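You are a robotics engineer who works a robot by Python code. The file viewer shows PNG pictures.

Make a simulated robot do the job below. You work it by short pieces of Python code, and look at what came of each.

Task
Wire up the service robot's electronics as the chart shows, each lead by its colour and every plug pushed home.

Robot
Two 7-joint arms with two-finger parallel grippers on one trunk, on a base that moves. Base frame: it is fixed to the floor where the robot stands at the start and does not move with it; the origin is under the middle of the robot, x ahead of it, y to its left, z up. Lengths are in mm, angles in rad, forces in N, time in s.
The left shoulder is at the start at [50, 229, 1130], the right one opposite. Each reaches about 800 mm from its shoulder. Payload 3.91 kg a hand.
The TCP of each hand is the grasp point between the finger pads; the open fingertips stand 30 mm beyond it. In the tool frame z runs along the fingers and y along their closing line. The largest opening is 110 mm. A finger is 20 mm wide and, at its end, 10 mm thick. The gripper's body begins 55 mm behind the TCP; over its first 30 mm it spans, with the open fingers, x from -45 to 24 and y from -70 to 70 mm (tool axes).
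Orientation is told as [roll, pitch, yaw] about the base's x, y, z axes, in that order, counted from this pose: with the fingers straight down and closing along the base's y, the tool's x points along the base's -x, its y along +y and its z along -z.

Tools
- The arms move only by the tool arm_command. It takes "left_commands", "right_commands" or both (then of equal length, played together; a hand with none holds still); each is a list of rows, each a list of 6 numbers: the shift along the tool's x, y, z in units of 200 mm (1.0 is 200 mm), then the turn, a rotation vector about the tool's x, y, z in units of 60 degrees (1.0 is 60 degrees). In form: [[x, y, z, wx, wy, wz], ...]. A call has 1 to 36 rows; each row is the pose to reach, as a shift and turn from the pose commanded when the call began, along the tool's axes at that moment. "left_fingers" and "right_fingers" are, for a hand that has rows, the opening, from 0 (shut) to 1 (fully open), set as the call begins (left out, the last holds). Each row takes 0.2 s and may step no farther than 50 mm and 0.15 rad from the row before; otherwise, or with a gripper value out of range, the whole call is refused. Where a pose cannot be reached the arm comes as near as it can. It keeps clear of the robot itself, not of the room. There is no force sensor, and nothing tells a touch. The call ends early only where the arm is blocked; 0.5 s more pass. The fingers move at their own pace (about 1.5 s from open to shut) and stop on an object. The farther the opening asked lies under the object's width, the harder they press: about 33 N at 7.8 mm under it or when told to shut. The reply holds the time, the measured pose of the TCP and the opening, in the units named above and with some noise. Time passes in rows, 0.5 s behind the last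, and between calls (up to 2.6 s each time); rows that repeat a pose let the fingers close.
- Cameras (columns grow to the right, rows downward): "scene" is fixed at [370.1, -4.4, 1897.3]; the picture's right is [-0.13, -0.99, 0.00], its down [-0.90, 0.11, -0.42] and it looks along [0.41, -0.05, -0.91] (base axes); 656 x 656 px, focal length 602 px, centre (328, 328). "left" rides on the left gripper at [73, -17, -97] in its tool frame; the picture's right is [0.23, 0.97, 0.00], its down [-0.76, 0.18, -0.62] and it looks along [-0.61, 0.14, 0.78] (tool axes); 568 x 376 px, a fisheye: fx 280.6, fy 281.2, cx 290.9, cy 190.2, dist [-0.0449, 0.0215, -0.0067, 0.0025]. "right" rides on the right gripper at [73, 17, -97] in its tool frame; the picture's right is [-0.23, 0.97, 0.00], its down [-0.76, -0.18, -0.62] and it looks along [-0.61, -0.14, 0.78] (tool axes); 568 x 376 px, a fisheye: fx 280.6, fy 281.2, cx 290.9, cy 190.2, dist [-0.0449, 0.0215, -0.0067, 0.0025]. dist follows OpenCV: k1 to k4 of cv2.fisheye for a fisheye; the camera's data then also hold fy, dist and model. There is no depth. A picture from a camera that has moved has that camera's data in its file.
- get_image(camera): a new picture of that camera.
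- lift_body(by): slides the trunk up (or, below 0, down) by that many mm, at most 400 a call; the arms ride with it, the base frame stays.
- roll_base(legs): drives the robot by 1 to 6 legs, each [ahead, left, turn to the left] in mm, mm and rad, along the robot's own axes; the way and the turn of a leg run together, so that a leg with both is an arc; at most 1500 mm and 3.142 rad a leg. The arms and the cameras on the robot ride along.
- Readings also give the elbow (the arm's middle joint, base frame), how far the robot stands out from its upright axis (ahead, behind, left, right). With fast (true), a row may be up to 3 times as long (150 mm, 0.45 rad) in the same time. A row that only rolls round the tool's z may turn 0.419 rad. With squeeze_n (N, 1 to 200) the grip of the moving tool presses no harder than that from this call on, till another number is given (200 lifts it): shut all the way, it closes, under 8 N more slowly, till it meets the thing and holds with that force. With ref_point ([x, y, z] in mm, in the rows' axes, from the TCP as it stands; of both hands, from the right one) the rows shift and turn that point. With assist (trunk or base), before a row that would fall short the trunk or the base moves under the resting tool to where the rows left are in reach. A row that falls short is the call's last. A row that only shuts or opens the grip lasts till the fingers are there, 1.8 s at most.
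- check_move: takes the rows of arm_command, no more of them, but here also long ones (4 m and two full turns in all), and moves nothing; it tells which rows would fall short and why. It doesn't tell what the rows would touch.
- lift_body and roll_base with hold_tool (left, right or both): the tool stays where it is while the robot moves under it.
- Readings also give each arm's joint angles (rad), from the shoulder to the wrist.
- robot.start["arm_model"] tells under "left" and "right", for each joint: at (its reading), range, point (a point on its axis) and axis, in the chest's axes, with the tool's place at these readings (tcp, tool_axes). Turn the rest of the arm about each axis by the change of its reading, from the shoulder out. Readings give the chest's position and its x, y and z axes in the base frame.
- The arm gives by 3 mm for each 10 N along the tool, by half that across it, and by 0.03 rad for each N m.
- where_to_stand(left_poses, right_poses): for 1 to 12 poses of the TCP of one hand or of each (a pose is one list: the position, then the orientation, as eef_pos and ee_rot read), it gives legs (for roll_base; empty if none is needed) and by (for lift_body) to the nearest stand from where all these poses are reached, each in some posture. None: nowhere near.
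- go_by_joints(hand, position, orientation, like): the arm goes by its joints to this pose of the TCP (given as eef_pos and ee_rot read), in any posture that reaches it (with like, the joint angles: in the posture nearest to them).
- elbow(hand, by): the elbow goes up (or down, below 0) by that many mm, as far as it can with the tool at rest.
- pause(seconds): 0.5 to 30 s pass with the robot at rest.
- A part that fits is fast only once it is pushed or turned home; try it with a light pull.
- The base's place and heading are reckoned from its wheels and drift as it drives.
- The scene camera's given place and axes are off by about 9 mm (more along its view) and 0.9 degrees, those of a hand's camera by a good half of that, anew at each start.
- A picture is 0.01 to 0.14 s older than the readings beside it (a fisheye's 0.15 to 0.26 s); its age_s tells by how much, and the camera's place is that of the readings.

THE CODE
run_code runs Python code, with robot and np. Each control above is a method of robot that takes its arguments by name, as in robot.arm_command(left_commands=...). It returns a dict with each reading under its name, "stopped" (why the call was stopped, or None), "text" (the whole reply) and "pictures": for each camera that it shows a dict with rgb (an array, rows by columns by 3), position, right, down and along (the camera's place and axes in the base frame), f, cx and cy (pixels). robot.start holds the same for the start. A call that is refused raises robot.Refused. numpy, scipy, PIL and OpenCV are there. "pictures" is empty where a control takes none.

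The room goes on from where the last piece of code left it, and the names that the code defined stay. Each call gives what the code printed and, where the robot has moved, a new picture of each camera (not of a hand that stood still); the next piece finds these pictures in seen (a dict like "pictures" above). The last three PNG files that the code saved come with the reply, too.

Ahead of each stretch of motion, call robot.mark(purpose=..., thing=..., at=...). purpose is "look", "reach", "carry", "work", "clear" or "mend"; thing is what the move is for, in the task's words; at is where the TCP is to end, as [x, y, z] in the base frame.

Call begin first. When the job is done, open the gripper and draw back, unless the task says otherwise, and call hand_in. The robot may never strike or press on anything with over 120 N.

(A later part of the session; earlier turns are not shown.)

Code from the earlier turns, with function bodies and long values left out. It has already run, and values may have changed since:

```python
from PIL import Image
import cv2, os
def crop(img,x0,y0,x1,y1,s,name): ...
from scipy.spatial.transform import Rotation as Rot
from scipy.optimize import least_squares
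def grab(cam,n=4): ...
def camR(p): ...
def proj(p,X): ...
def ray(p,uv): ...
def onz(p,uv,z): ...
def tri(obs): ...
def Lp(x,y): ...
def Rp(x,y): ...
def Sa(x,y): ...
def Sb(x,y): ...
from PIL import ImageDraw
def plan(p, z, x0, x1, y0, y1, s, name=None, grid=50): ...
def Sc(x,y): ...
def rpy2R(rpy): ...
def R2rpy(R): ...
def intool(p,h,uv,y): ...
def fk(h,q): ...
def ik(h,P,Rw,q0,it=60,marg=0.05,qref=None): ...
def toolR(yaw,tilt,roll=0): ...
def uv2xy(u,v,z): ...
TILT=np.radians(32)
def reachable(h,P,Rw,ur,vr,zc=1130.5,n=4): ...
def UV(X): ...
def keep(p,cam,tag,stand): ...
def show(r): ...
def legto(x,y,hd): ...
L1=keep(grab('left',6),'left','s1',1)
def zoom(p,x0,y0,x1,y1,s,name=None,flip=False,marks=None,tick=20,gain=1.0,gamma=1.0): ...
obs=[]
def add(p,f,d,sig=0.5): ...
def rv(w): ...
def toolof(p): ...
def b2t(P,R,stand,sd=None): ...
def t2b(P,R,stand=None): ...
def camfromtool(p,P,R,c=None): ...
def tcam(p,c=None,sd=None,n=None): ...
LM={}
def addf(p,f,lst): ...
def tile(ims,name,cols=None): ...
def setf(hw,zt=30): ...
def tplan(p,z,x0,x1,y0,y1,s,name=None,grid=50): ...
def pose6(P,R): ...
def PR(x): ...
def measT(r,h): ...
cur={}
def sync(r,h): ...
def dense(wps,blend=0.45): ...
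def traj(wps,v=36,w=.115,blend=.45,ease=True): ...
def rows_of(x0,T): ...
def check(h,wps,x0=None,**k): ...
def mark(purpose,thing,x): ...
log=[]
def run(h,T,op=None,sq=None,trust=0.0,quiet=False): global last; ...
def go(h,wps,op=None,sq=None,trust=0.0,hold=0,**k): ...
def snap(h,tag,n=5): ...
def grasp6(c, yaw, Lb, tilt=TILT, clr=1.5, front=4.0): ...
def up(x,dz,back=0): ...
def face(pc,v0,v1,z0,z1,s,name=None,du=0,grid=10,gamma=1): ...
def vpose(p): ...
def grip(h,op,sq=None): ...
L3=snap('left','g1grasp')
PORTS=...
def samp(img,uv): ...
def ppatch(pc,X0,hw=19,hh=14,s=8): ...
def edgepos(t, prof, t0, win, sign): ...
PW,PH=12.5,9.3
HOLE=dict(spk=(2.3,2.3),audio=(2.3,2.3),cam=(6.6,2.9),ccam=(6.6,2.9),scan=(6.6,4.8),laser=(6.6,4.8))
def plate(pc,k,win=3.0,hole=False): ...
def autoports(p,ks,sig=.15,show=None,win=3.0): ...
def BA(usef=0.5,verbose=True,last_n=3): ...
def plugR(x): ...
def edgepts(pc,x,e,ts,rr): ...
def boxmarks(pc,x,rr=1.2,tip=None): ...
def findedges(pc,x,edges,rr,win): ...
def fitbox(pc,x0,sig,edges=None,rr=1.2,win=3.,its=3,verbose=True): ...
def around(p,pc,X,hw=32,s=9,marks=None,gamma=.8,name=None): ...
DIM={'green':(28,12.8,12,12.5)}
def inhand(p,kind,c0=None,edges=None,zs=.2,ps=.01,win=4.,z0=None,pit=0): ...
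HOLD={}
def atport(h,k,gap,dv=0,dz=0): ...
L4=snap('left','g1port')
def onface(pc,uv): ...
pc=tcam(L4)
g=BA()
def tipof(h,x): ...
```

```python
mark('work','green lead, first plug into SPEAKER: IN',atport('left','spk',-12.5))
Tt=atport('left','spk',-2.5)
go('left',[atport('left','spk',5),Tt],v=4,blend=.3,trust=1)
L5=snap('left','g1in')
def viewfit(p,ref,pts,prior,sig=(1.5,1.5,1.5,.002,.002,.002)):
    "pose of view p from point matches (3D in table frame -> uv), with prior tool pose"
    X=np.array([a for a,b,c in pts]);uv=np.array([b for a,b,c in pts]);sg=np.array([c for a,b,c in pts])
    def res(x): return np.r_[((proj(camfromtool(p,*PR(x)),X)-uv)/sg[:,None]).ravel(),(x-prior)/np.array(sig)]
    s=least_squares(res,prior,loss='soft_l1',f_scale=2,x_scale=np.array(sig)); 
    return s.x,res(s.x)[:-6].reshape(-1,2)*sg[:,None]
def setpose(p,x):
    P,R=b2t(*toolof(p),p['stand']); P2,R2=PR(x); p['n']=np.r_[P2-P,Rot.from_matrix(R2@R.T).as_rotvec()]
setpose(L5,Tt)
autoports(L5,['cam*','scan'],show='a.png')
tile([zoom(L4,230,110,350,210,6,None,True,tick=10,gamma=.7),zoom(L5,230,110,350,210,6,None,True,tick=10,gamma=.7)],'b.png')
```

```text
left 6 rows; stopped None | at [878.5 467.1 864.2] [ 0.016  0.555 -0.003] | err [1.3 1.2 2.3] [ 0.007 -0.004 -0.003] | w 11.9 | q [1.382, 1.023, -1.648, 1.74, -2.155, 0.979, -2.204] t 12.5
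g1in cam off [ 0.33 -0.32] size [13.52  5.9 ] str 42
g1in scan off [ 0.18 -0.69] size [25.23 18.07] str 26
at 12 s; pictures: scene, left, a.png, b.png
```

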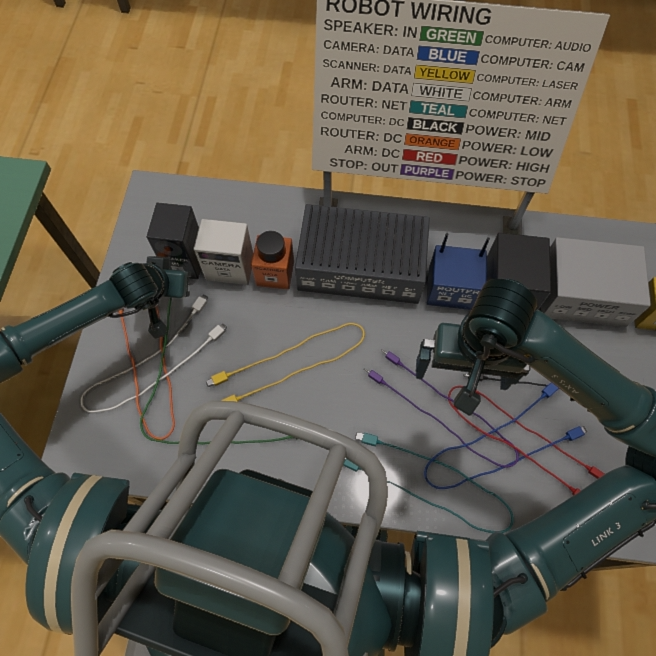

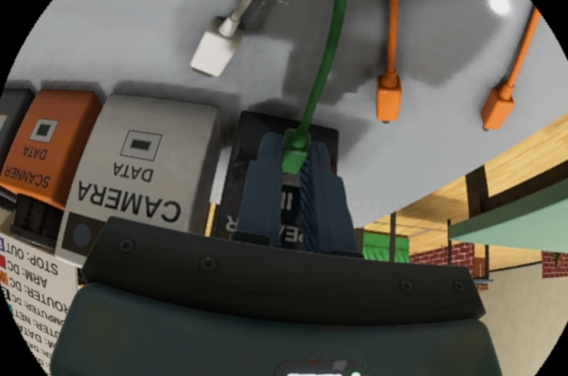

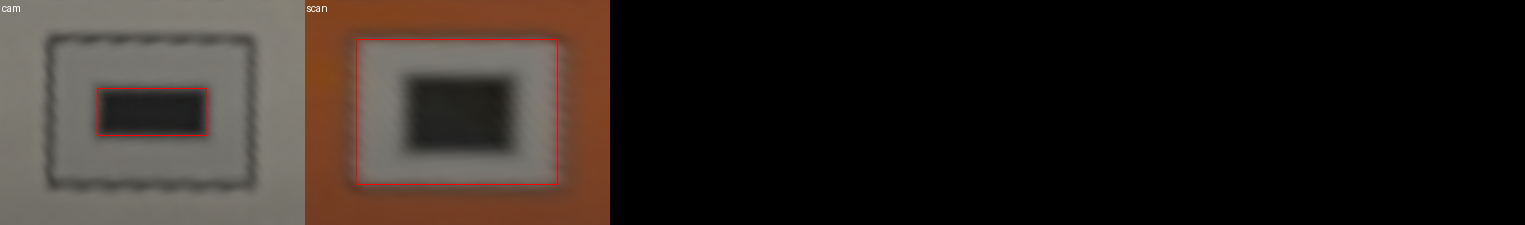

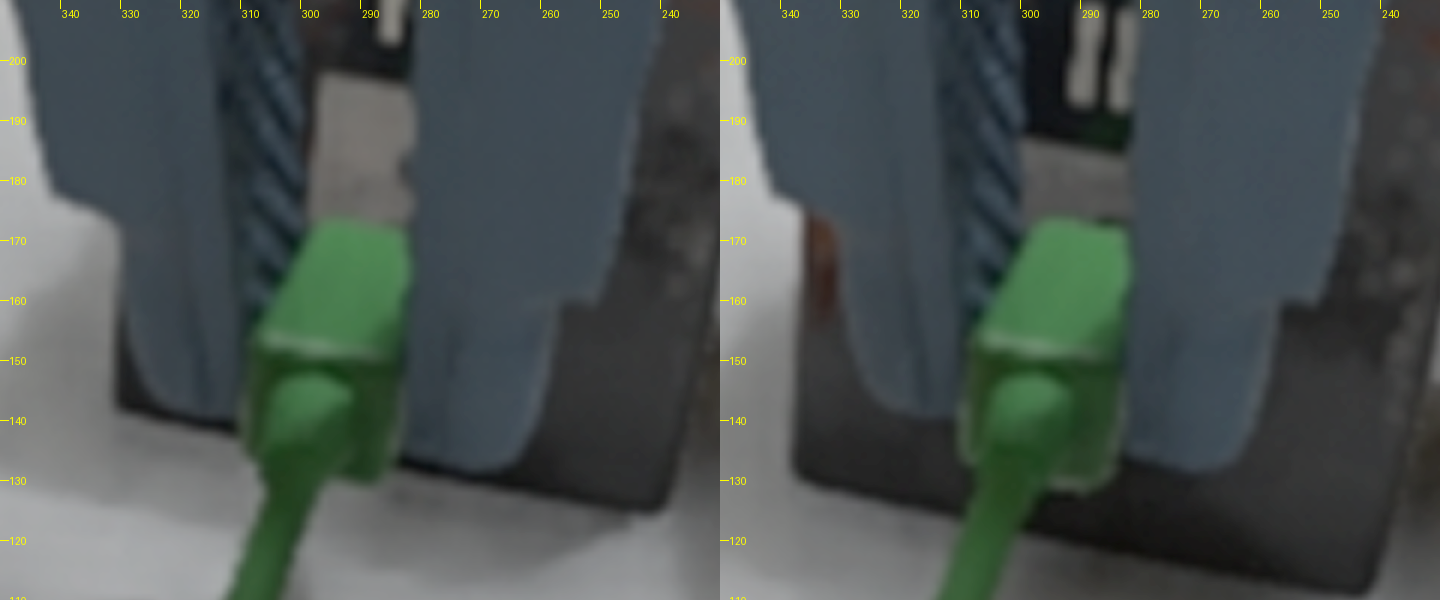

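```python
add(L5,lambda a,b:(350-(a-720)/6,210-b/6),dict(C_spkL=(793,474),C_spkR=(1374,597)),.6)
g=BA(); ZT=g[0]
HOLD['left'],im=inhand(L3,'green')
x=vpose(L5); pc=tcam(L5)
print(x.round(3),Tt.round(3),'tip-port',(tipof('left',x)-LM['P_spk']).round(2))
def portmarks(pc,k,hole=None):
    X=LM['P_'+k]; ms=[(proj(pc,[X+[g[3]*a,a,b] for a,b in[(PW,PH),(-PW,PH),(-PW,-PH),(PW,-PH),(PW,PH)]]),(255,255,0,170),1)]
    hw,hh=HOLE.get(k,(3,3))
    if hw==hh: ms.append((proj(pc,[X+[0,hw*np.cos(t),hw*np.sin(t)] for t in np.linspace(0,2*np.pi,20)]),(255,0,0,200),1))
    else: ms.append((proj(pc,[X+[0,a*hw,b*hh] for a,b in[(1,1),(-1,1),(-1,-1),(1,-1),(1,1)]]),(255,0,0,200),1))
    return ms
def heldbox(h,x):
    H=HOLD[h];P,R=PR(x); e=Rot.from_matrix(R@H['R']).as_euler('ZYX'); return np.r_[P+R@H['c'],e[0],-e[1],e[2],DIM[H['kind']][:3]]
def portview(p,h,k,name=None,s=12):
    pc=tcam(p);x=vpose(p); b=heldbox(h,x)
    return around(p,pc,tipof(h,x)+[-8,0,0],36,s,boxmarks(pc,b,tip=DIM[HOLD[h]['kind']][3])+portmarks(pc,k),.65,name)
portview(L5,'left','spk','a.png')
```

```text
left g1grasp 0.33 n [ 0.439  0.277 -0.918  0.001  0.001  0.   ] []
left g1port 0.48 n [-0.936 -0.677 -0.433  0.001  0.    -0.002] []
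left g1in 0.21 n [-1.603 -0.719 -0.811  0.     0.001 -0.002] []
left [ 2.5 -0.3 -0.7] [-0.0012 -0.0056  0.0063] +- [0.3 0.3 0.4] [0.0013 0.0018 0.0015]
right [ 2.9  2.3 -5.6] [ 0.005  -0.0118  0.0002] +- [0.4 0.4 0.4] [0.002  0.0024 0.0019]
[-2.626 -2.128  0.001] g [797.753  836.6476 922.2783  -0.0082  40.1881   2.6174] [0.618 0.541 1.579 0.003 0.091 0.406]
box [668.61 195.89 803.75] [-1.035 -0.002 -0.   ] [27.96 12.79 12.  ] | res ft:-0.0 ft:0.1 rt:-0.2 rt:0.1 lt:-0.1 lt:1.3 rl:-1.1 rl:-0.2 rR:0.3 rR:-0.1
in tool [-0.02  0.11 29.9 ] axis [-0.848  0.     0.53 ] pitch to tool 32.02
[877.763 465.733 862.722   0.014   0.55   -0.003] [877.133 465.822 861.922   0.009   0.559   0.   ] tip-port [ 1.36 -0.16  0.31]
at 12 s; pictures: a.png
```

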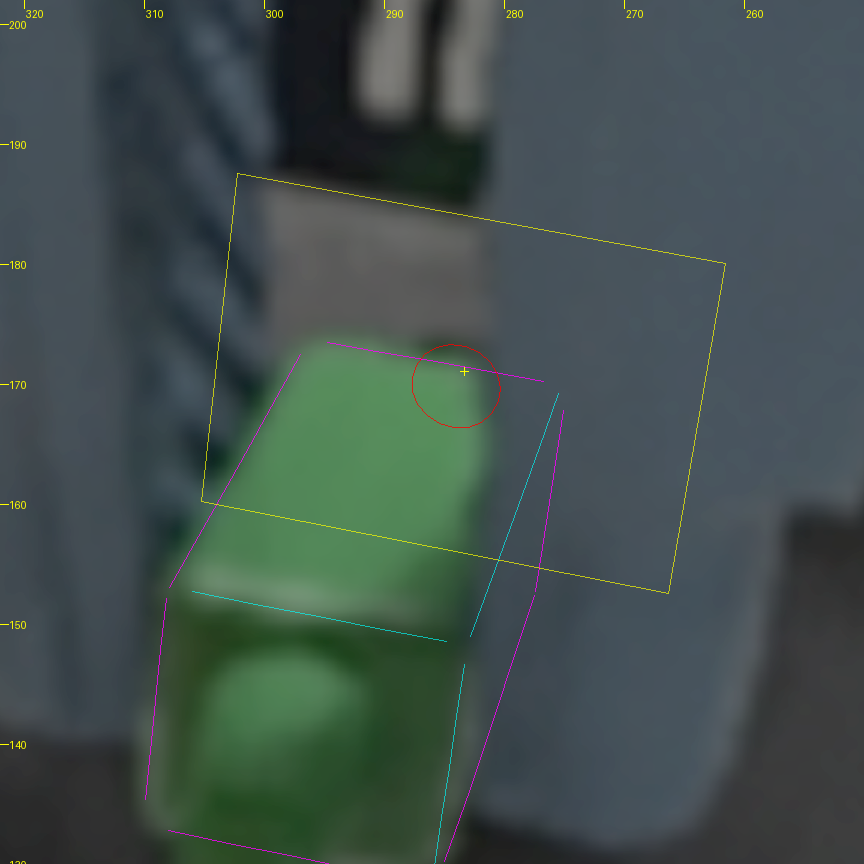

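```python
def fwd(x,d,dv=0,dz=0):
    y=np.array(x,float); a=-g[3]; y[0]+=d*np.cos(a)-dv*np.sin(a); y[1]+=d*np.sin(a)+dv*np.cos(a); y[2]+=dz; return y
cur['left']=vpose(L5)
T2=fwd(cur['left'],11.1+3.5,0.1,-0.2)
go('left',[T2],v=4,trust=1)
L6=snap('left','g1home')
setpose(L6,fwd(T2,-3))
autoports(L6,['cam*','scan'],show='a.png')
zoom(L6,220,80,360,210,7,'b.png',True,tick=10,gamma=.7)
```

```text
left 6 rows; stopped None | at [888.4 467.9 865.1] [ 0.015  0.548 -0.003] | err [-4.   1.9  2.6] [ 0.001 -0.002 -0.   ] | w 11.9 | q [1.384, 0.991, -1.656, 1.681, -2.135, 0.962, -2.232] t 13.9
g1home cam off [0.31 0.07] size [13.49  5.88] str 46
g1home scan off [0.63 0.17] size [25.03 18.09] str 26
at 14 s; pictures: scene, left, a.png, b.png
```

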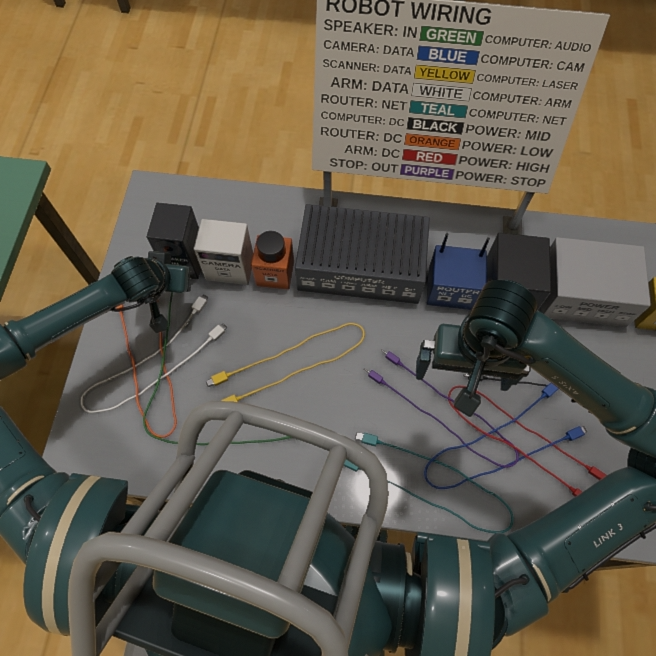

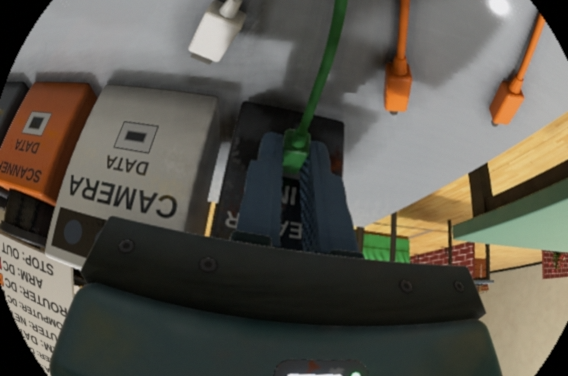

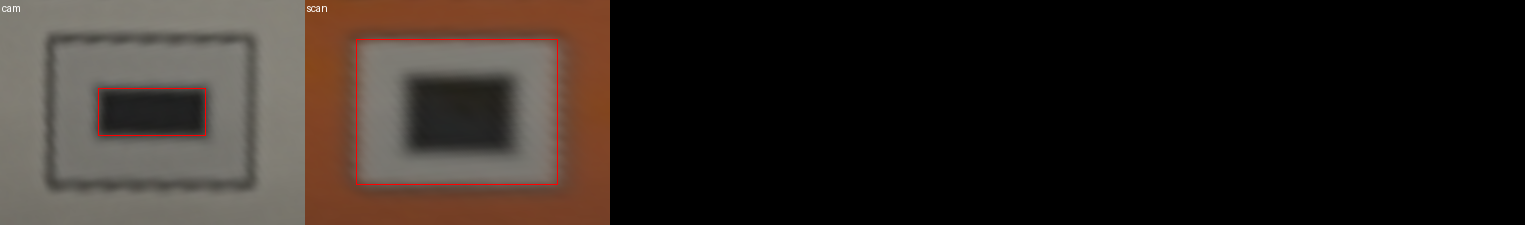

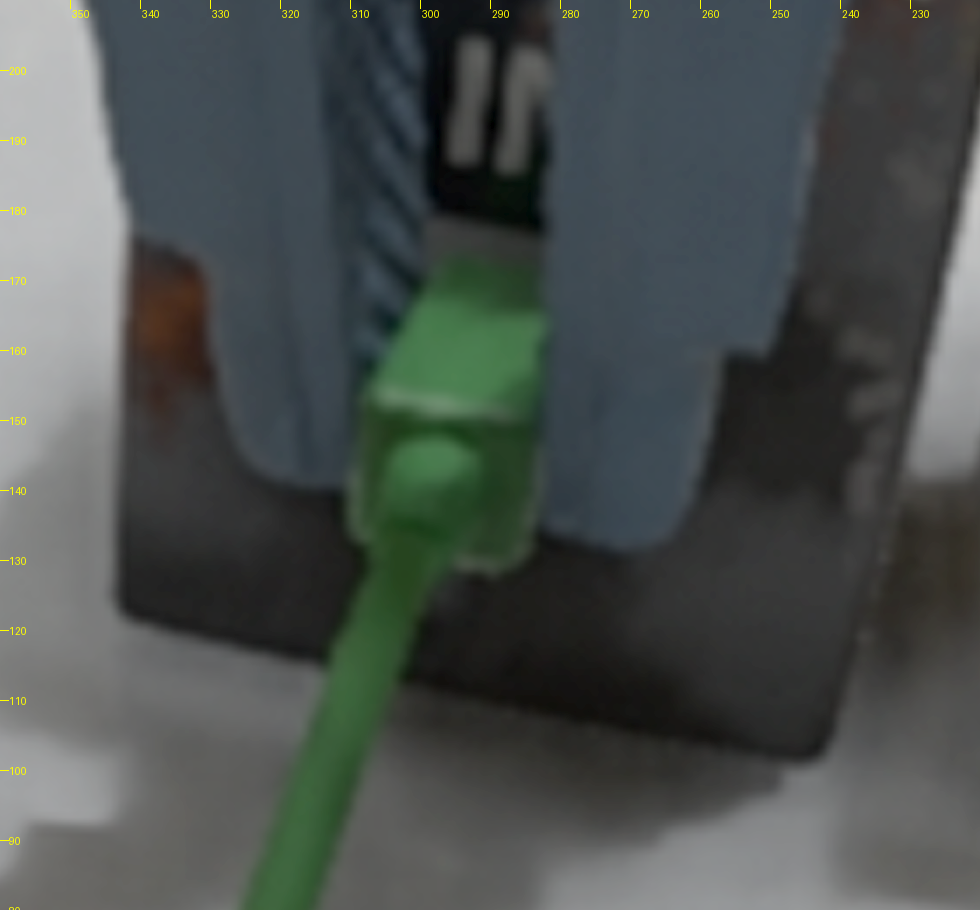

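```python
def where(p,prior,ks,sig=(2,2,2,.003,.003,.003),win=3.,show=None,extra=[]):
    x=np.array(prior,float); ims=[]
    for it in range(2):
        pc=camfromtool(p,*PR(x)); pts=list(extra); info=[]
        for k in ks:
            hole=k.endswith('*'); kk=k.rstrip('*'); X,sz,s=plate(pc,kk,win if it==0 else 2,hole)
            pts.append((LM['P_'+kk],proj(pc,X)[0],.15)); info.append((kk,sz,s,X))
        x,e=viewfit(p,None,pts,np.array(prior,float),sig)
    print(p['tag'],x[:3].round(2),x[3:].round(4),'d',(x-prior)[:3].round(2),' '.join('%s(%.1fx%.1f e%.1f,%.1f)'%(k,sz[0],sz[1],a[0],a[1]) for (k,sz,s,X),a in zip(info,e[len(extra):])))
    setpose(p,x); p['pts']=[(k,q[1]) for (k,_,_,_),q in zip(info,pts[len(extra):])]
    if show:
        for k,sz,s,X in info:
            P,dv,dz=ppatch(pc,X); im=Image.fromarray(np.clip(P*1.3,0,255).astype(np.uint8)); d=ImageDraw.Draw(im)
            d.rectangle([152-sz[0]*4,112-sz[1]*4,152+sz[0]*4,112+sz[1]*4],outline=(255,0,0)); d.text((2,2),k); ims.append(im)
        tile(ims,show,5)
    return x
xh=where(L6,fwd(T2,-3),['cam*','scan'],sig=(2,.3,.3,.002,.002,.002))
print('gap',(tipof('left',xh)-LM['P_spk']).round(2))
over=(T2-xh)[0]
T3=fwd(T2,-over-1.0)
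go('left',[T3],v=3,trust=1)
L7=snap('left','g1pull')
xp=where(L7,xh,['cam*','scan'],sig=(2,.3,.3,.002,.002,.002))
print('over',over,'moved',(xp-xh).round(3))
tile([portview(L6,'left','spk',s=9),portview(L7,'left','spk',s=9)],'a.png')
```

```text
g1home [889.03 465.83 862.62] [ 0.0139  0.5498 -0.0027] d [-0.33 -0.1   0.1 ] cam(13.5x5.9 e-0.0,0.0) scan(25.1x18.1 e0.0,-0.0)
gap [12.64 -0.09  0.21]
left 4 rows; stopped None | at [888.2 467.8 864.9] [ 0.014  0.554 -0.006] | err [0.2 1.9 2.4] [-0.     0.004 -0.003] | w 11.9 | q [1.382, 0.997, -1.655, 1.691, -2.147, 0.96, -2.22] t 14.9
g1pull [889.18 465.77 862.61] [ 0.0141  0.5498 -0.0026] d [ 0.15 -0.06 -0.01] cam(13.5x5.9 e-0.0,-0.0) scan(25.2x18.2 e0.0,0.0)
over 3.329155726779277 moved [ 0.145 -0.056 -0.014  0.    -0.     0.   ]
at 15 s; pictures: scene, a.png
```

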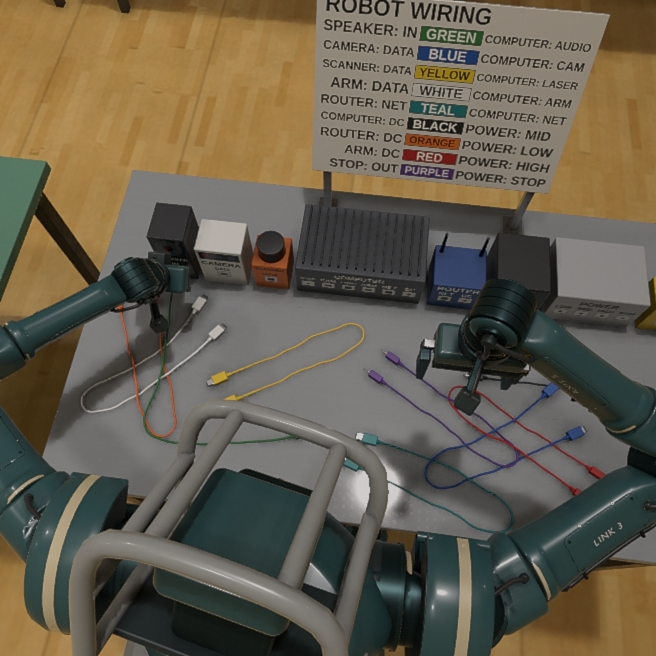

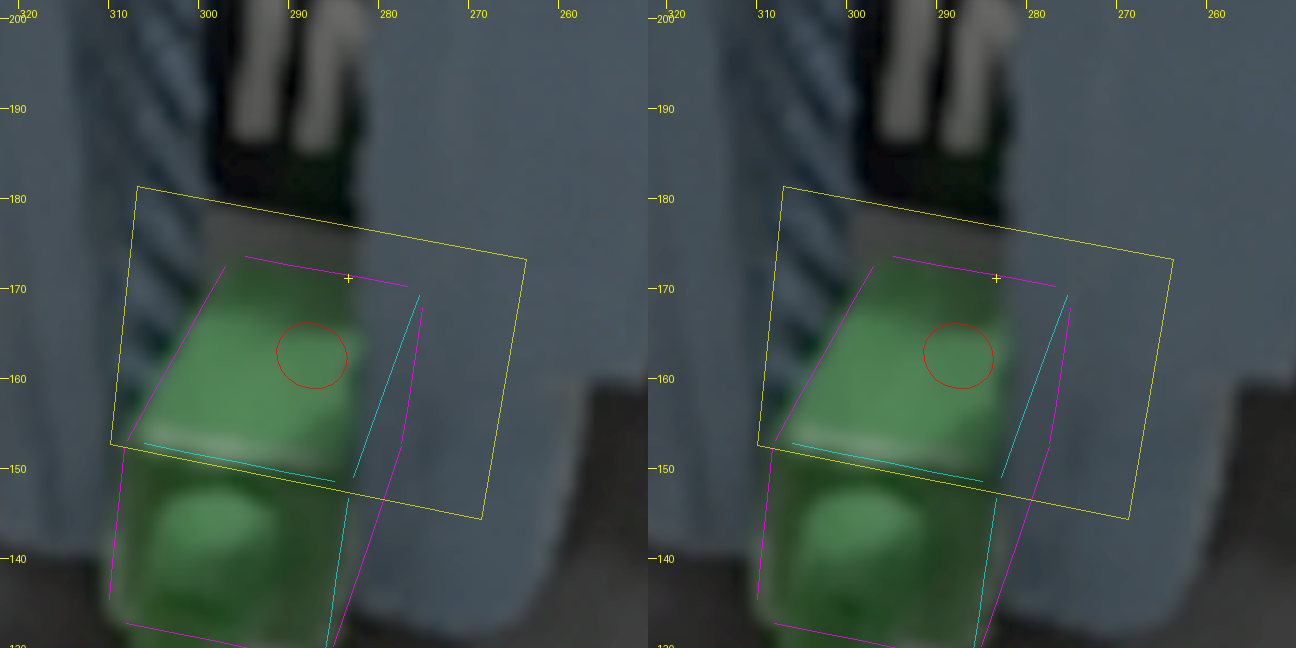

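```python
mark('clear','green lead, first plug',up(cur['left'],30,40))
run('left',np.array([cur['left']]),op=26,trust=1)
L8=snap('left','g1open')
xo=where(L8,xp,['cam*','scan'],sig=(2,1,1,.003,.003,.003))
print((xo-T3).round(3))
portview(L8,'left','spk','a.png',s=12)
S=grab('scene',4); zoom(S,60,270,380,520,4,'b.png')
```

```text
left 1 rows; stopped None | at [888.3 466.5 866. ] [ 0.014  0.565 -0.003] | err [0.3 0.6 3.5] [-0.001  0.015 -0.   ] | w 25.8 | q [1.381, 0.997, -1.655, 1.695, -2.159, 0.956, -2.211] t 16.0
g1open [890.33 464.79 863.68] [ 0.0139  0.5501 -0.0024] d [ 1.15 -0.98  1.07] cam(13.5x6.0 e-0.0,0.0) scan(25.1x18.3 e0.0,-0.0)
[ 2.299 -1.122  1.156 -0.001  0.     0.   ]
at 16 s; pictures: scene, left, a.png, b.png
```

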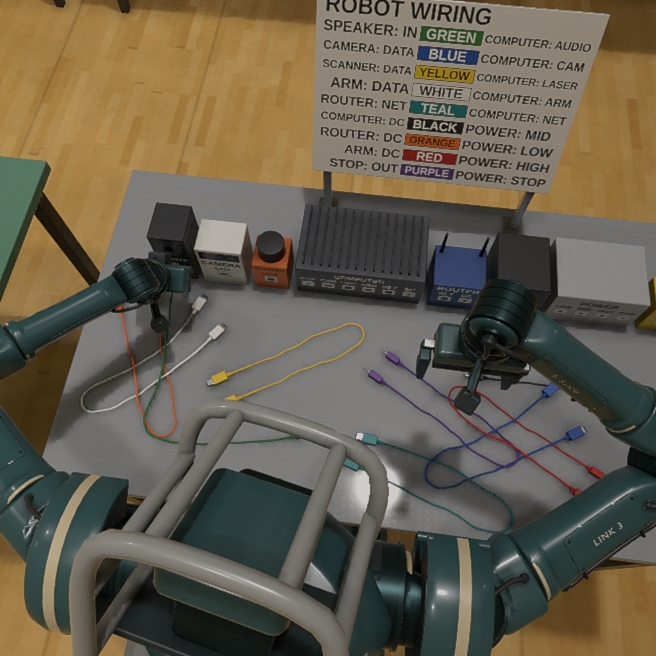

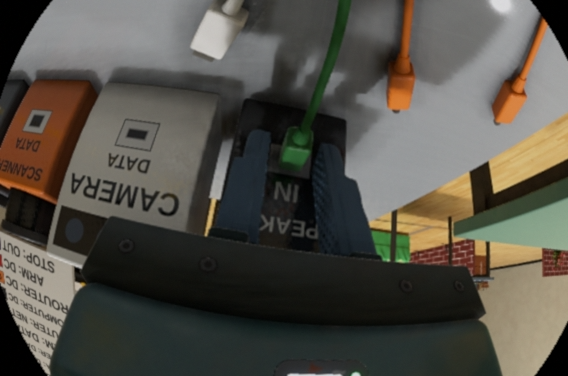

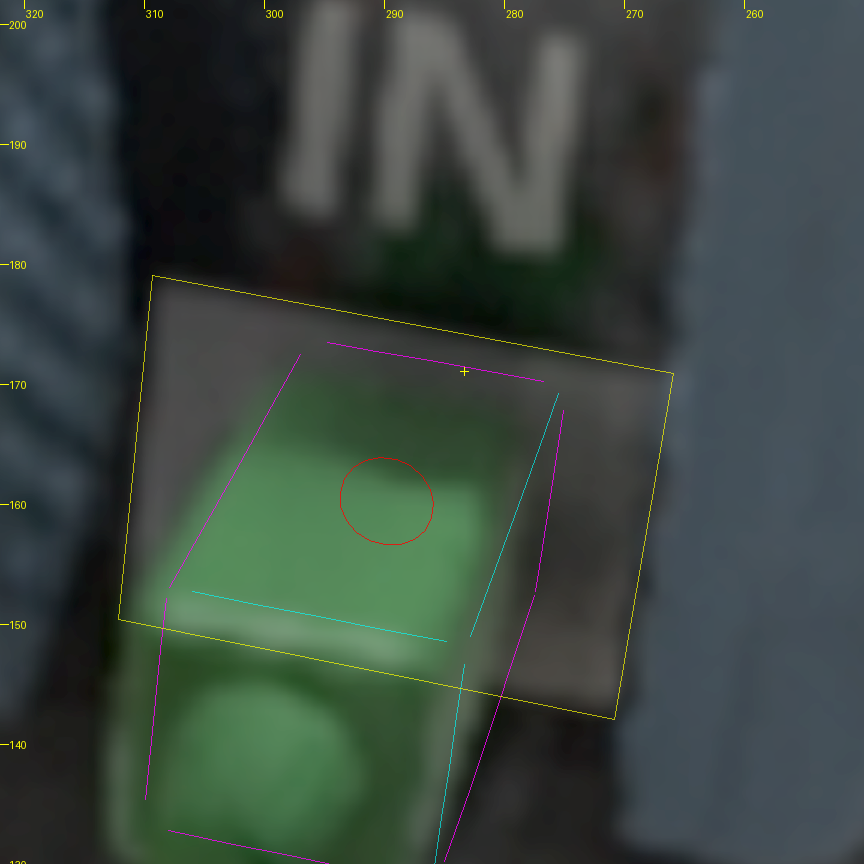

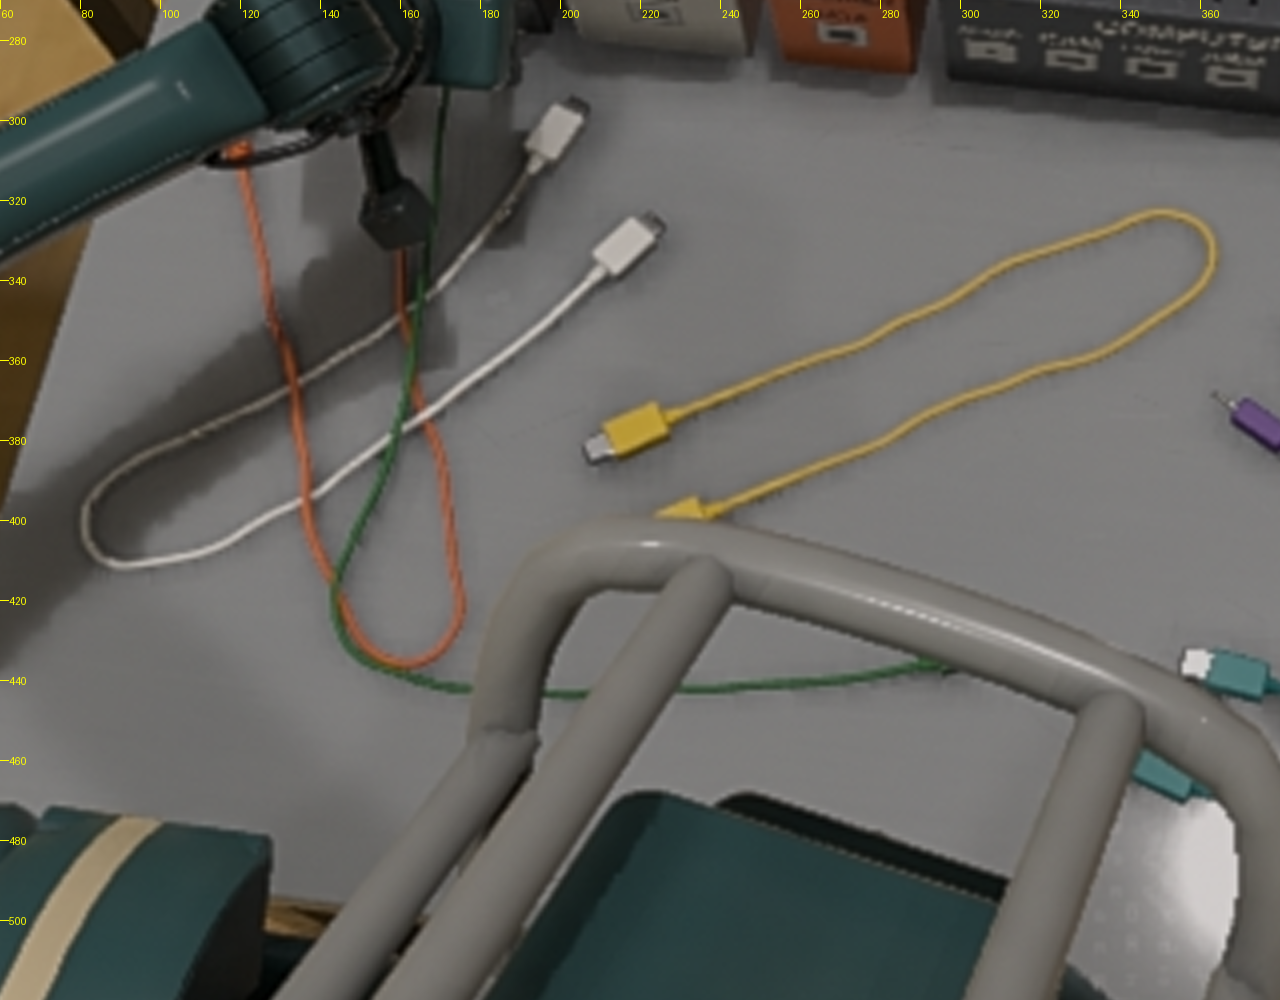

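```python
for l in log[3:]:
    P,R,_,_=fk('left',l[3]); x=pose6(P+[315,170,1130.5],R); print('cmd',l[1][:3].round(1),l[1][3:].round(3),' read',l[2][:3].round(1),l[2][3:].round(3),' fk',x[:3].round(1),x[3:].round(4))
GM={}
def gmask(cam,op):
    "pixels not covered by the gripper"
    m=np.full((376,568),255,np.uint8)
    poly=np.array([(70,285),(102,208),(190,222),(218,150),(250,120),(340,125),(365,170),(385,245),(480,255),(500,376),(40,376)])
    if cam=='right': poly=np.array([(95,305),(110,240),(205,225),(222,170),(245,120),(335,118),(365,150),(395,200),(485,188),(530,290),(540,376),(80,376)])
    cv2.fillPoly(m,[poly],0); yy,xx=np.mgrid[:376,:568]; m[np.hypot(xx-291,yy-190)>300]=0
    return m
def vo(pa,xa,pb,xb,sig=(3,3,3,.02,.02,.02),show=None):
    "pose of view b from view a (pose xa), by features on the faces, the table and far away"
    ga=cv2.cvtColor(pa['rgb'],cv2.COLOR_RGB2GRAY);gb=cv2.cvtColor(pb['rgb'],cv2.COLOR_RGB2GRAY)
    f=cv2.goodFeaturesToTrack(ga,250,.004,7,mask=gmask(pa['cam'],0),blockSize=5).reshape(-1,2)
    ca=camfromtool(pa,*PR(xa)); d=ray(ca,f); Xf=onface(ca,f); Xt=onz(ca,f,ZT+5)
    isf=(Xf[:,2]>ZT)&(Xf[:,2]<ZT+70)&(Xf[:,1]<500)&(Xf[:,1]>-540)&(d[:,0]>0)
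    ist=~isf&(d[:,2]<0)&(Xt[:,0]<g[2]-5)&(Xt[:,0]>490)&(np.abs(Xt[:,1])<640)
    X=np.where(isf[:,None],Xf,np.where(ist[:,None],Xt,ca['position']+d*2000)); sg=np.where(isf,.1,np.where(ist,.4,.35))
    f0=proj(camfromtool(pb,*PR(xb)),X).astype(np.float32)
    f2,s,_=cv2.calcOpticalFlowPyrLK(ga,gb,f,f0.copy(),winSize=(13,13),maxLevel=1,flags=cv2.OPTFLOW_USE_INITIAL_FLOW)
    f3,s2,_=cv2.calcOpticalFlowPyrLK(gb,ga,f2,f.copy(),winSize=(13,13),maxLevel=1,flags=cv2.OPTFLOW_USE_INITIAL_FLOW)
    ok=(s[:,0]>0)&(np.linalg.norm(f3-f,axis=1)<.3)
    def res(x): return np.r_[((proj(camfromtool(pb,*PR(x)),X[ok])-f2[ok])/sg[ok,None]).ravel(),(x-xb)/np.array(sig)]
    so=least_squares(res,xb,loss='soft_l1',x_scale=np.array(sig)); so=least_squares(res,so.x,loss='cauchy',x_scale=np.array(sig))
    if show: zoom(pa,0,0,568,376,2.5,show,True,[(f[ok&isf],(255,0,0)),(f[ok&ist],(0,255,0)),(f[ok&~isf&~ist],(0,255,255))])
    return so.x
x5=vpose(L5)
x4=vo(L5,x5,L4,vpose(L4));x6=vo(L5,x5,L6,xh);x7=vo(L6,x6,L7,x6);x8=vo(L7,x7,L8,xo,show='a.png')
for x in(x4,x5,x6,x7,x8): print(x[:3].round(2),x[3:].round(4))
```

```text
cmd [864.4 465.4 861.6] [0.011 0.561 0.   ]  read [862.6 466.1 860.8] [0.015 0.56  0.003]  fk [855.9 473.2 864.2] [0.0193 0.5598 0.0023]
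cmd [877.1 465.8 861.9] [0.009 0.559 0.   ]  read [878.5 467.1 864.2] [ 0.016  0.555 -0.003]  fk [869.4 473.1 866.2] [ 0.02    0.5511 -0.0036]
cmd [892.4 466.  862.5] [ 0.014  0.55  -0.003]  read [888.4 467.9 865.1] [ 0.015  0.548 -0.003]  fk [880.8 474.1 861.5] [ 0.0183  0.5463 -0.0017]
cmd [888.  465.9 862.5] [ 0.014  0.55  -0.003]  read [888.2 467.8 864.9] [ 0.014  0.554 -0.006]  fk [879.7 474.4 862.2] [ 0.0213  0.5537 -0.0026]
cmd [888.  465.9 862.5] [ 0.014  0.55  -0.003]  read [888.3 466.5 866. ] [ 0.014  0.565 -0.003]  fk [880.4 473.4 862.8] [ 0.0207  0.5627 -0.0024]
[864.78 465.77 859.99] [0.0103 0.5478 0.0048]
[877.76 465.73 862.72] [ 0.0144  0.5497 -0.0029]
[888.47 465.93 862.91] [ 0.017   0.5444 -0.0026]
[888.54 465.83 862.77] [ 0.0173  0.5479 -0.0022]
[889.46 464.89 863.72] [ 0.0165  0.5568 -0.0013]
at 16 s; pictures: a.png
```

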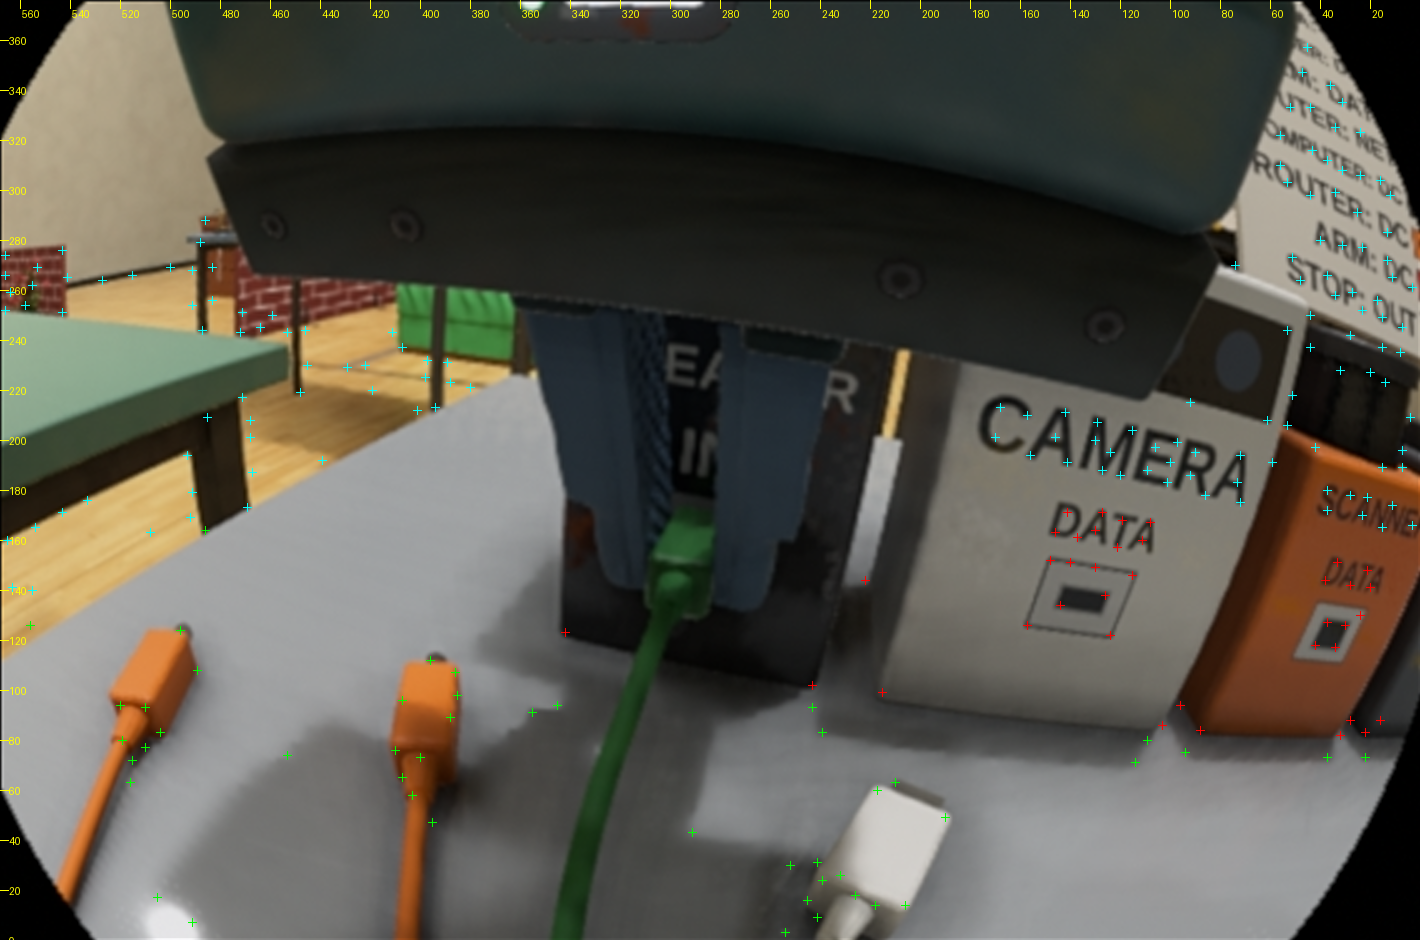

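```python
mark('work','green lead, light pull at SPEAKER: IN',fwd(cur['left'],-1.5))
run('left',np.array([cur['left']]),op=0,trust=1)
La=snap('left','g1re',3); xa=vo(L8,x8,La,x8); print(xa[:3].round(2),xa[3:].round(4))
run('left',np.array([fwd(cur['left'],-.8),fwd(cur['left'],-1.6)]),trust=1)
Lb=snap('left','g1pull2',3); xb=vo(La,xa,Lb,xa); print(xb[:3].round(2),xb[3:].round(4))
tile([zoom(p,260,120,330,200,7,None,True,tick=10,gamma=.6) for p in(L6,La,Lb)],'a.png')
```

```text
left 1 rows; stopped None | at [887.1 466.9 865.1] [ 0.017  0.563 -0.003] | err [-0.9  1.   2.6] [0.003 0.013 0.   ] | w 11.9 | q [1.381, 1.0, -1.655, 1.7, -2.162, 0.958, -2.208] t 16.8
[888.43 465.69 863.63] [0.0178 0.5565 0.0001]
left 2 rows; stopped None | at [887.  466.9 865.1] [ 0.019  0.563 -0.001] | err [0.6 1.  2.6] [0.004 0.013 0.002] | w 11.9 | q [1.381, 1.0, -1.655, 1.702, -2.166, 0.96, -2.204] t 17.3
[888.47 465.66 863.61] [0.0181 0.5565 0.0004]
at 17 s; pictures: scene, left, a.png
```

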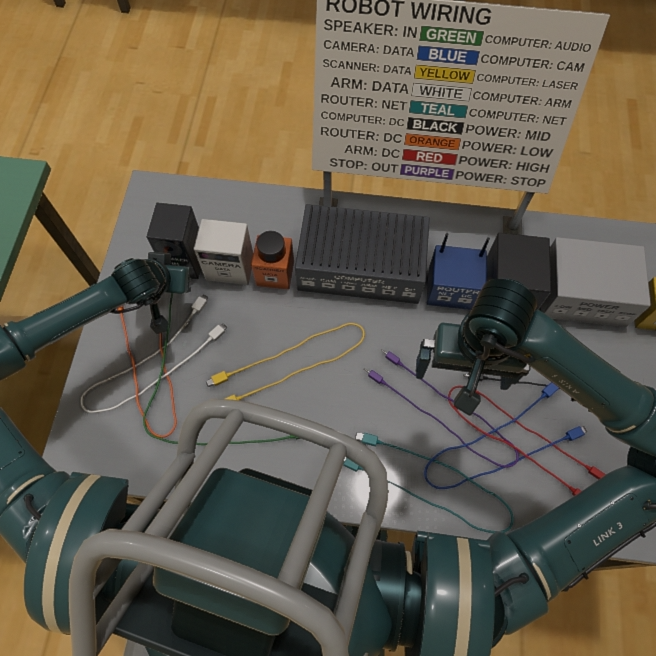

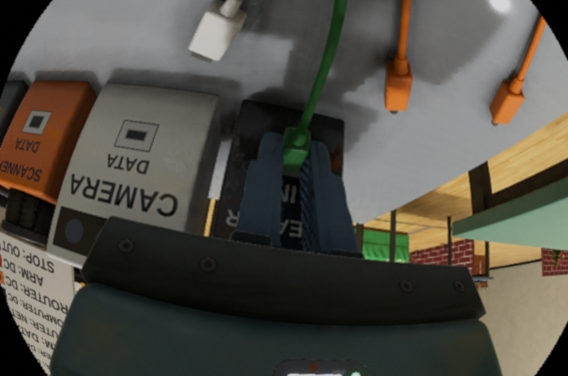

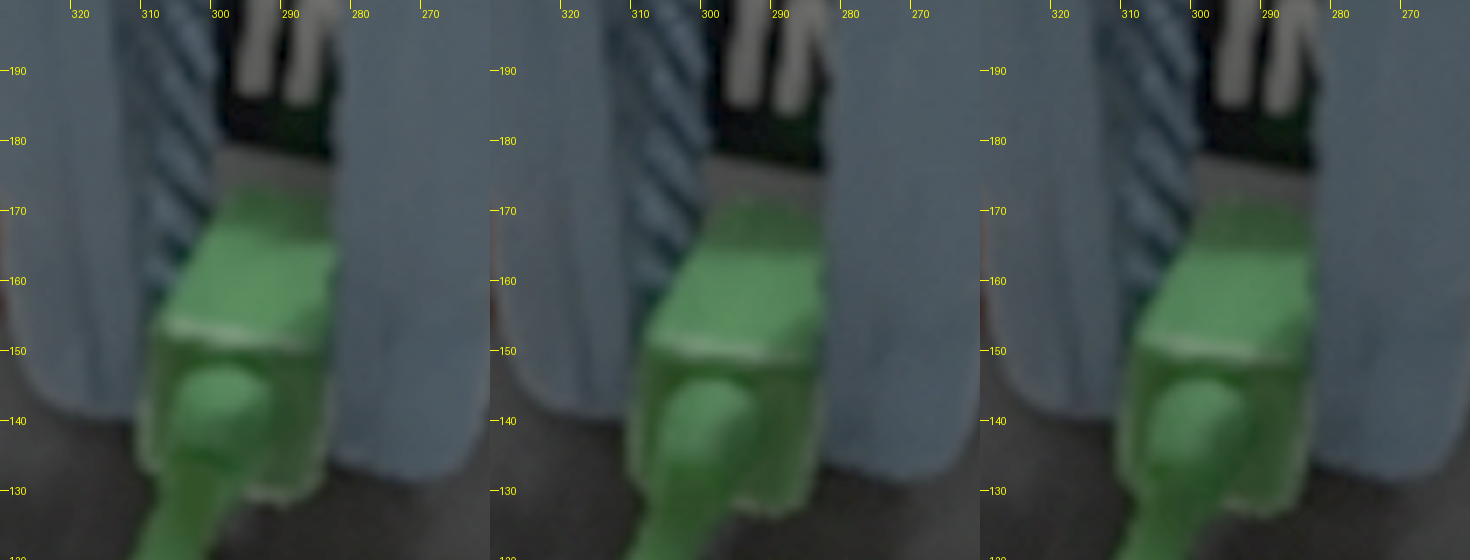

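```python
YAW=dict(greenB=-61,yelA=119,yelB=119,whA=-26,whB=-38,orA=24,orB=24,tealA=84,tealB=72,purA=56,purB=59,blkA=94,blkB=94,blueA=-36,blueB=-62,redA=-118,redB=-121)
def reachT(h,x,ur,vr,hd=0,zc=1130.5):
    P,R=PR(x); Rb=rv([0,0,hd]); Pc=Rb.T@(P-[ur,vr,zc]);Rc=Rb.T@R
    sh=np.array([50,229 if h=='left' else -229,0]); w=Pc-190*Rc[:,2]
    if np.linalg.norm(w-sh)>592: return '.'
    q=np.array([1.37,1.05,-1.65,1.8,-2.2,.98,-2.16]) if h=='left' else np.array([1.37,1.05,-1.65,1.8,-2.2,.98,-2.16])
    q,e=ik(h,Pc,Rc,q,marg=.08)
    return '#' if e<2e-3 else 'x'
vrs=np.arange(250,-301,-50)
print(' '*14,' '.join('%4d'%v for v in vrs))
for k,a in YAW.items():
    for h in('left','right'):
        print('%-8s%-6s'%(k,h),' '.join('%4s'%reachT(h,grasp6(LM[k],np.radians(a),28),315,v) for v in vrs))
for k in PORTS+['out']:
    v=LM['P_'+k][1] if k!='out' else -500
    for h in('left','right'):
        print('%-8s%-6s'%(k,h),' '.join('%4s'%reachT(h,[895,v,862,0.01,TILT,0],315,vr) for vr in vrs))
```

```text
250  200  150  100   50    0  -50 -100 -150 -200 -250 -300
greenB  left      #    #    #    #    x    #    x    x    #    #    #    #
greenB  right     #    #    #    #    x    x    .    .    .    .    .    .
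yelA    left      #    #    #    #    #    #    #    #    #    #    #    #
yelA    right     x    x    x    x    .    .    .    .    .    .    .    .
yelB    left      #    #    #    #    #    #    #    #    #    #    #    #
yelB    right     x    x    x    x    x    x    .    .    .    .    .    .
whA     left      #    #    #    #    x    x    x    x    x    .    .    .
whA     right     .    .    .    .    .    .    .    .    .    .    .    .
whB     left      #    #    #    #    x    x    x    x    x    x    .    .
whB     right     x    .    .    .    .    .    .    .    .    .    .    .
orA     left      #    #    #    #    #    #    #    x    .    .    .    .
orA     right     .    .    .    .    .    .    .    .    .    .    .    .
orB     left      #    #    #    #    #    #    #    #    x    .    .    .
orB     right     .    .    .    .    .    .    .    .    .    .    .    .
tealA   left      .    x    x    #    #    #    #    #    #    #    #    #
tealA   right     x    x    x    #    #    #    #    #    #    #    #    x
tealB   left      x    x    x    #    #    #    #    #    #    x    x    x
tealB   right     x    x    x    x    #    #    #    #    #    #    x    x
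purA    left      .    .    .    x    #    #    #    #    #    #    #    #
purA    right     x    x    #    #    #    #    #    #    #    #    x    .
purB    left      .    .    x    #    #    #    #    #    #    #    #    #
purB    right     x    #    #    #    #    #    #    #    #    #    x    .
blkA    left      .    .    .    .    .    .    .    .    .    #    #    #
blkA    right     x    x    x    x    x    x    x    x    x    x    x    x
blkB    left      .    .    .    .    .    .    .    x    #    #    #    #
blkB    right     x    x    x    x    x    x    x    x    x    x    x    x
blueA   left      .    .    .    .    .    x    #    #    #    #    #    #
blueA   right     #    #    #    #    #    #    #    #    #    #    #    #
blueB   left      .    .    .    .    .    x    #    #    #    #    #    #
blueB   right     #    #    #    #    #    #    #    #    #    #    #    #
redA    left      .    .    .    .    .    .    x    x    x    x    x    x
redA    right     #    #    #    #    #    #    #    #    #    #    #    #
redB    left      .    .    .    .    .    x    x    x    x    #    x    x
redB    right     #    #    #    #    #    #    #    #    #    #    #    #
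spk     left      #    #    #    #    #    #    x    x    x    .    .    .
spk     right     .    .    .    .    .    .    .    .    .    .    .    .
cam     left      #    #    #    #    #    #    #    #    x    x    x    .
cam     right     #    .    .    .    .    .    .    .    .    .    .    .
scan    left      #    #    #    #    #    #    #    #    #    #    x    x
scan    right     #    #    #    .    .    .    .    .    .    .    .    .
audio   left      #    #    #    #    #    #    #    #    #    #    #    x
audio   right     #    #    #    #    x    .    .    .    .    .    .    .
ccam    left      #    #    #    #    #    #    #    #    #    #    #    #
ccam    right     #    #    #    #    #    x    .    .    .    .    .    .
laser   left      #    #    #    #    #    #    #    #    #    #    #    #
laser   right     #    #    #    #    #    #    .    .    .    .    .    .
carm    left      .    #    #    #    #    #    #    #    #    #    #    #
carm    right     #    #    #    #    #    #    #    .    .    .    .    .
cnet    left      .    x    #    #    #    #    #    #    #    #    #    #
cnet    right     #    #    #    #    #    #    #    #    .    .    .    .
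cdc     left      .    .    x    #    #    #    #    #    #    #    #    #
cdc     right     #    #    #    #    #    #    #    #    x    .    .    .
rnet    left      .    .    .    .    #    #    #    #    #    #    #    #
rnet    right     #    #    #    #    #    #    #    #    #    #    .    .
rdc     left      .    .    .    .    x    #    #    #    #    #    #    #
rdc     right     #    #    #    #    #    #    #    #    #    #    #    .
adata   left      .    .    .    .    .    .    #    #    #    #    #    #
adata   right     #    #    #    #    #    #    #    #    #    #    #    #
adc     left      .    .    .    .    .    .    .    #    #    #    #    #
adc     right     #    #    #    #    #    #    #    #    #    #    #    #
low     left      .    .    .    .    .    .    .    .    x    #    #    #
low     right     x    x    #    #    #    #    #    #    #    #    #    #
mid     left      .    .    .    .    .    .    .    .    .    #    #    #
mid     right     x    x    x    #    #    #    #    #    #    #    #    #
high    left      .    .    .    .    .    .    .    .    .    .    #    #
high    right     .    x    x    #    #    #    #    #    #    #    #    #
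stop    left      .    .    .    .    .    .    .    .    .    .    .    #
stop    right     .    x    x    x    #    #    #    #    #    #    #    #
out     left      .    .    .    .    .    .    .    .    .    .    .    .
out     right     .    .    .    x    x    x    #    #    #    #    #    #
at 17 s; pictures: none, as the robot has not moved
```

```python
def release(h,op,thing):
    mark('clear',thing,up(cur[h],40,25))
    r=run(h,np.array([cur[h]]),op=op,trust=0); return r
def backoff(x,d=45): return up(x,d*.8,d*.6)
release('left',30,'green lead, first plug')
G=grasp6(LM['yelA'],np.radians(119),30)
pre=up(G,35,8); mid=(backoff(cur['left'],90)+up(G,90))/2; mid[2]=945
wps=[backoff(cur['left'],70),mid,up(G,85,15),pre]
check('left',wps)
```

```text
left 1 rows; stopped None | at [887.1 466.2 864.6] [ 0.012  0.565 -0.008] | err [0.6 0.3 2.1] [-0.003  0.015 -0.006] | w 29.8 | q [1.377, 1.005, -1.653, 1.703, -2.159, 0.946, -2.215] t 18.1
22 rows: every row is in reach
at 18 s; pictures: scene, left
```

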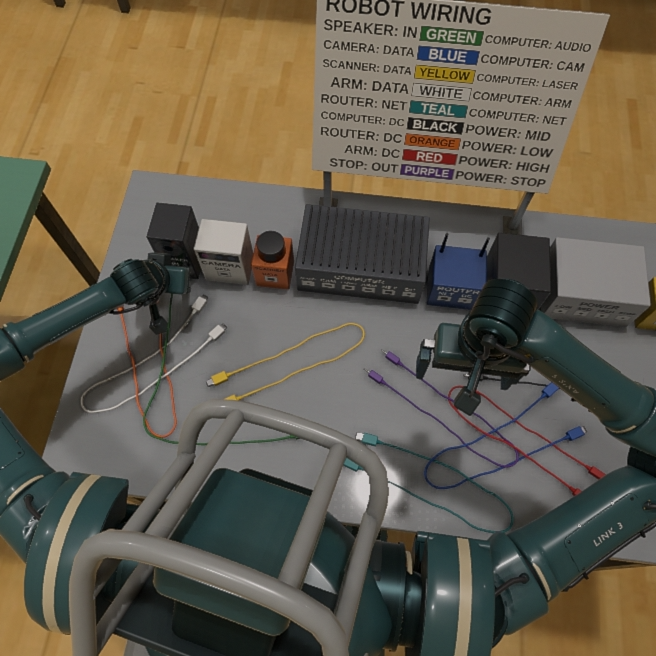

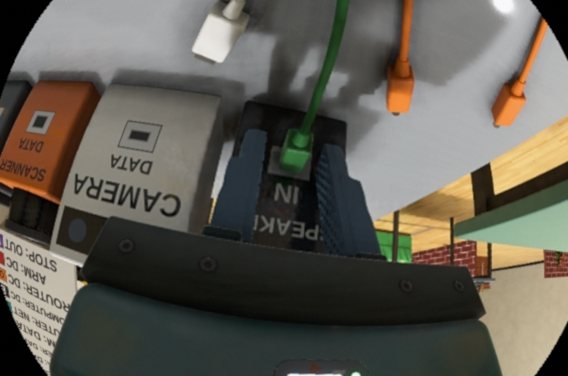

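```python
def clearance(h,T,op=36):
    sy=-17 if h=='left' else 17
    pts=[(a,b*(op/2+10),30) for a in(-10,10) for b in(-1,1)]+[(a,b*72,z) for a in(-47,26) for b in(-1,1) for z in(-55,-130)]+[(73+a,sy+b,-97+c) for a in(-18,18) for b in(-18,18) for c in(-18,18)]
    pts+=[(55*np.cos(t),55*np.sin(t),z) for t in np.arange(0,6.28,.785) for z in(-150,-230)]
    pts=np.array(pts,float); o=[]
    for x in T:
        P,R=PR(x); X=pts@R.T+P; low=X[:,2]<ZT+165
        o.append(((g[2]+g[3]*X[:,1]-X[:,0])[low].min() if low.any() else 999,(X[4:,2]-ZT).min(),(X[:4,2]-ZT).min()))
    o=np.array(o); print('to faces',o[:,0].round().astype(int),'| body over table %.0f'%o[:,1].min(),'| tips',o[:,2].round().astype(int))
clearance('left',traj([cur['left']]+wps))
mark('reach','yellow lead, first plug',G)
go('left',wps,op=36)
Y1=snap('left','y1pre')
DIM['yel']=(30,20,14,9)
def seeplug(p,c,yaw,kind,dsig=(.3,.3,.3),edges=None,win=4,name='a.png',ps=.005):
    pc=tcam(p); L,W,H,tp=DIM[kind]
    x,m=fitbox(pc,[c[0],c[1],ZT+H/2,yaw,0,0,L,W,H],[3,3,.3,.1,ps,ps,*dsig],edges,win=win)
    return x,around(p,pc,x[:3],40,8,boxmarks(pc,x,tip=tp)+m)
x,im=seeplug(Y1,LM['yelA'],np.radians(119),'yel',(3,2,2));x2,im2=seeplug(Y1,LM['yelB'],np.radians(119),'yel',(3,2,2)); tile([im,im2],'a.png')
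tile([tplan(p,ZT+14,640,750,290,380,7,None,10) for p in(Y1,L1)],'b.png')
```

```text
to faces [ 15  32  48  58  65  71  77  84  90  97 104 112 119 127 134  97  97  99 102 101 100  90] | body over table 86 | tips [ 47  68  86  95 100 103 106 108 110 110 110 110 108 106 104 100  97  91  82  66  47  36]
left 22 rows; stopped None | at [723.2 325.1 865.5] [2.074 0.567 0.002] | err [0.3 0.4 0.5] [-0.003  0.008  0.002] | w 35.9 | q [1.637, 0.384, -1.993, 1.653, -1.438, 1.726, 0.173] t 23.1
box [709.44 343.4  804.76] [ 2.149 -0.     0.002] [27.5  17.29 14.37] | res ft:0.0 ft:-0.0 rt:-0.2 rt:0.2 rb:0.3 rb:-0.9 lt:0.2 lt:-0.0 Rt:-0.9 Rt:-0.7 Rb:0.7 Rb:0.2 rl:-0.3 rl:0.0 rR:-0.1 rR:-0.2 fR:0.0 fR:-0.1
box [664.6  316.81 804.78] [2.166 0.    0.001] [27.57 17.67 11.98] | res ft:-0.1 ft:-0.1 rt:-0.0 rt:0.1 rb:0.2 rb:-0.3 lt:0.1 lt:-0.2 Rt:-0.8 Rt:-1.0 Rb:0.1 Rb:-0.3 rl:-0.1 rl:0.2 rR:-0.2 rR:0.4 fR:0.3 fR:0.4
at 23 s; pictures: scene, left, a.png, b.png
```

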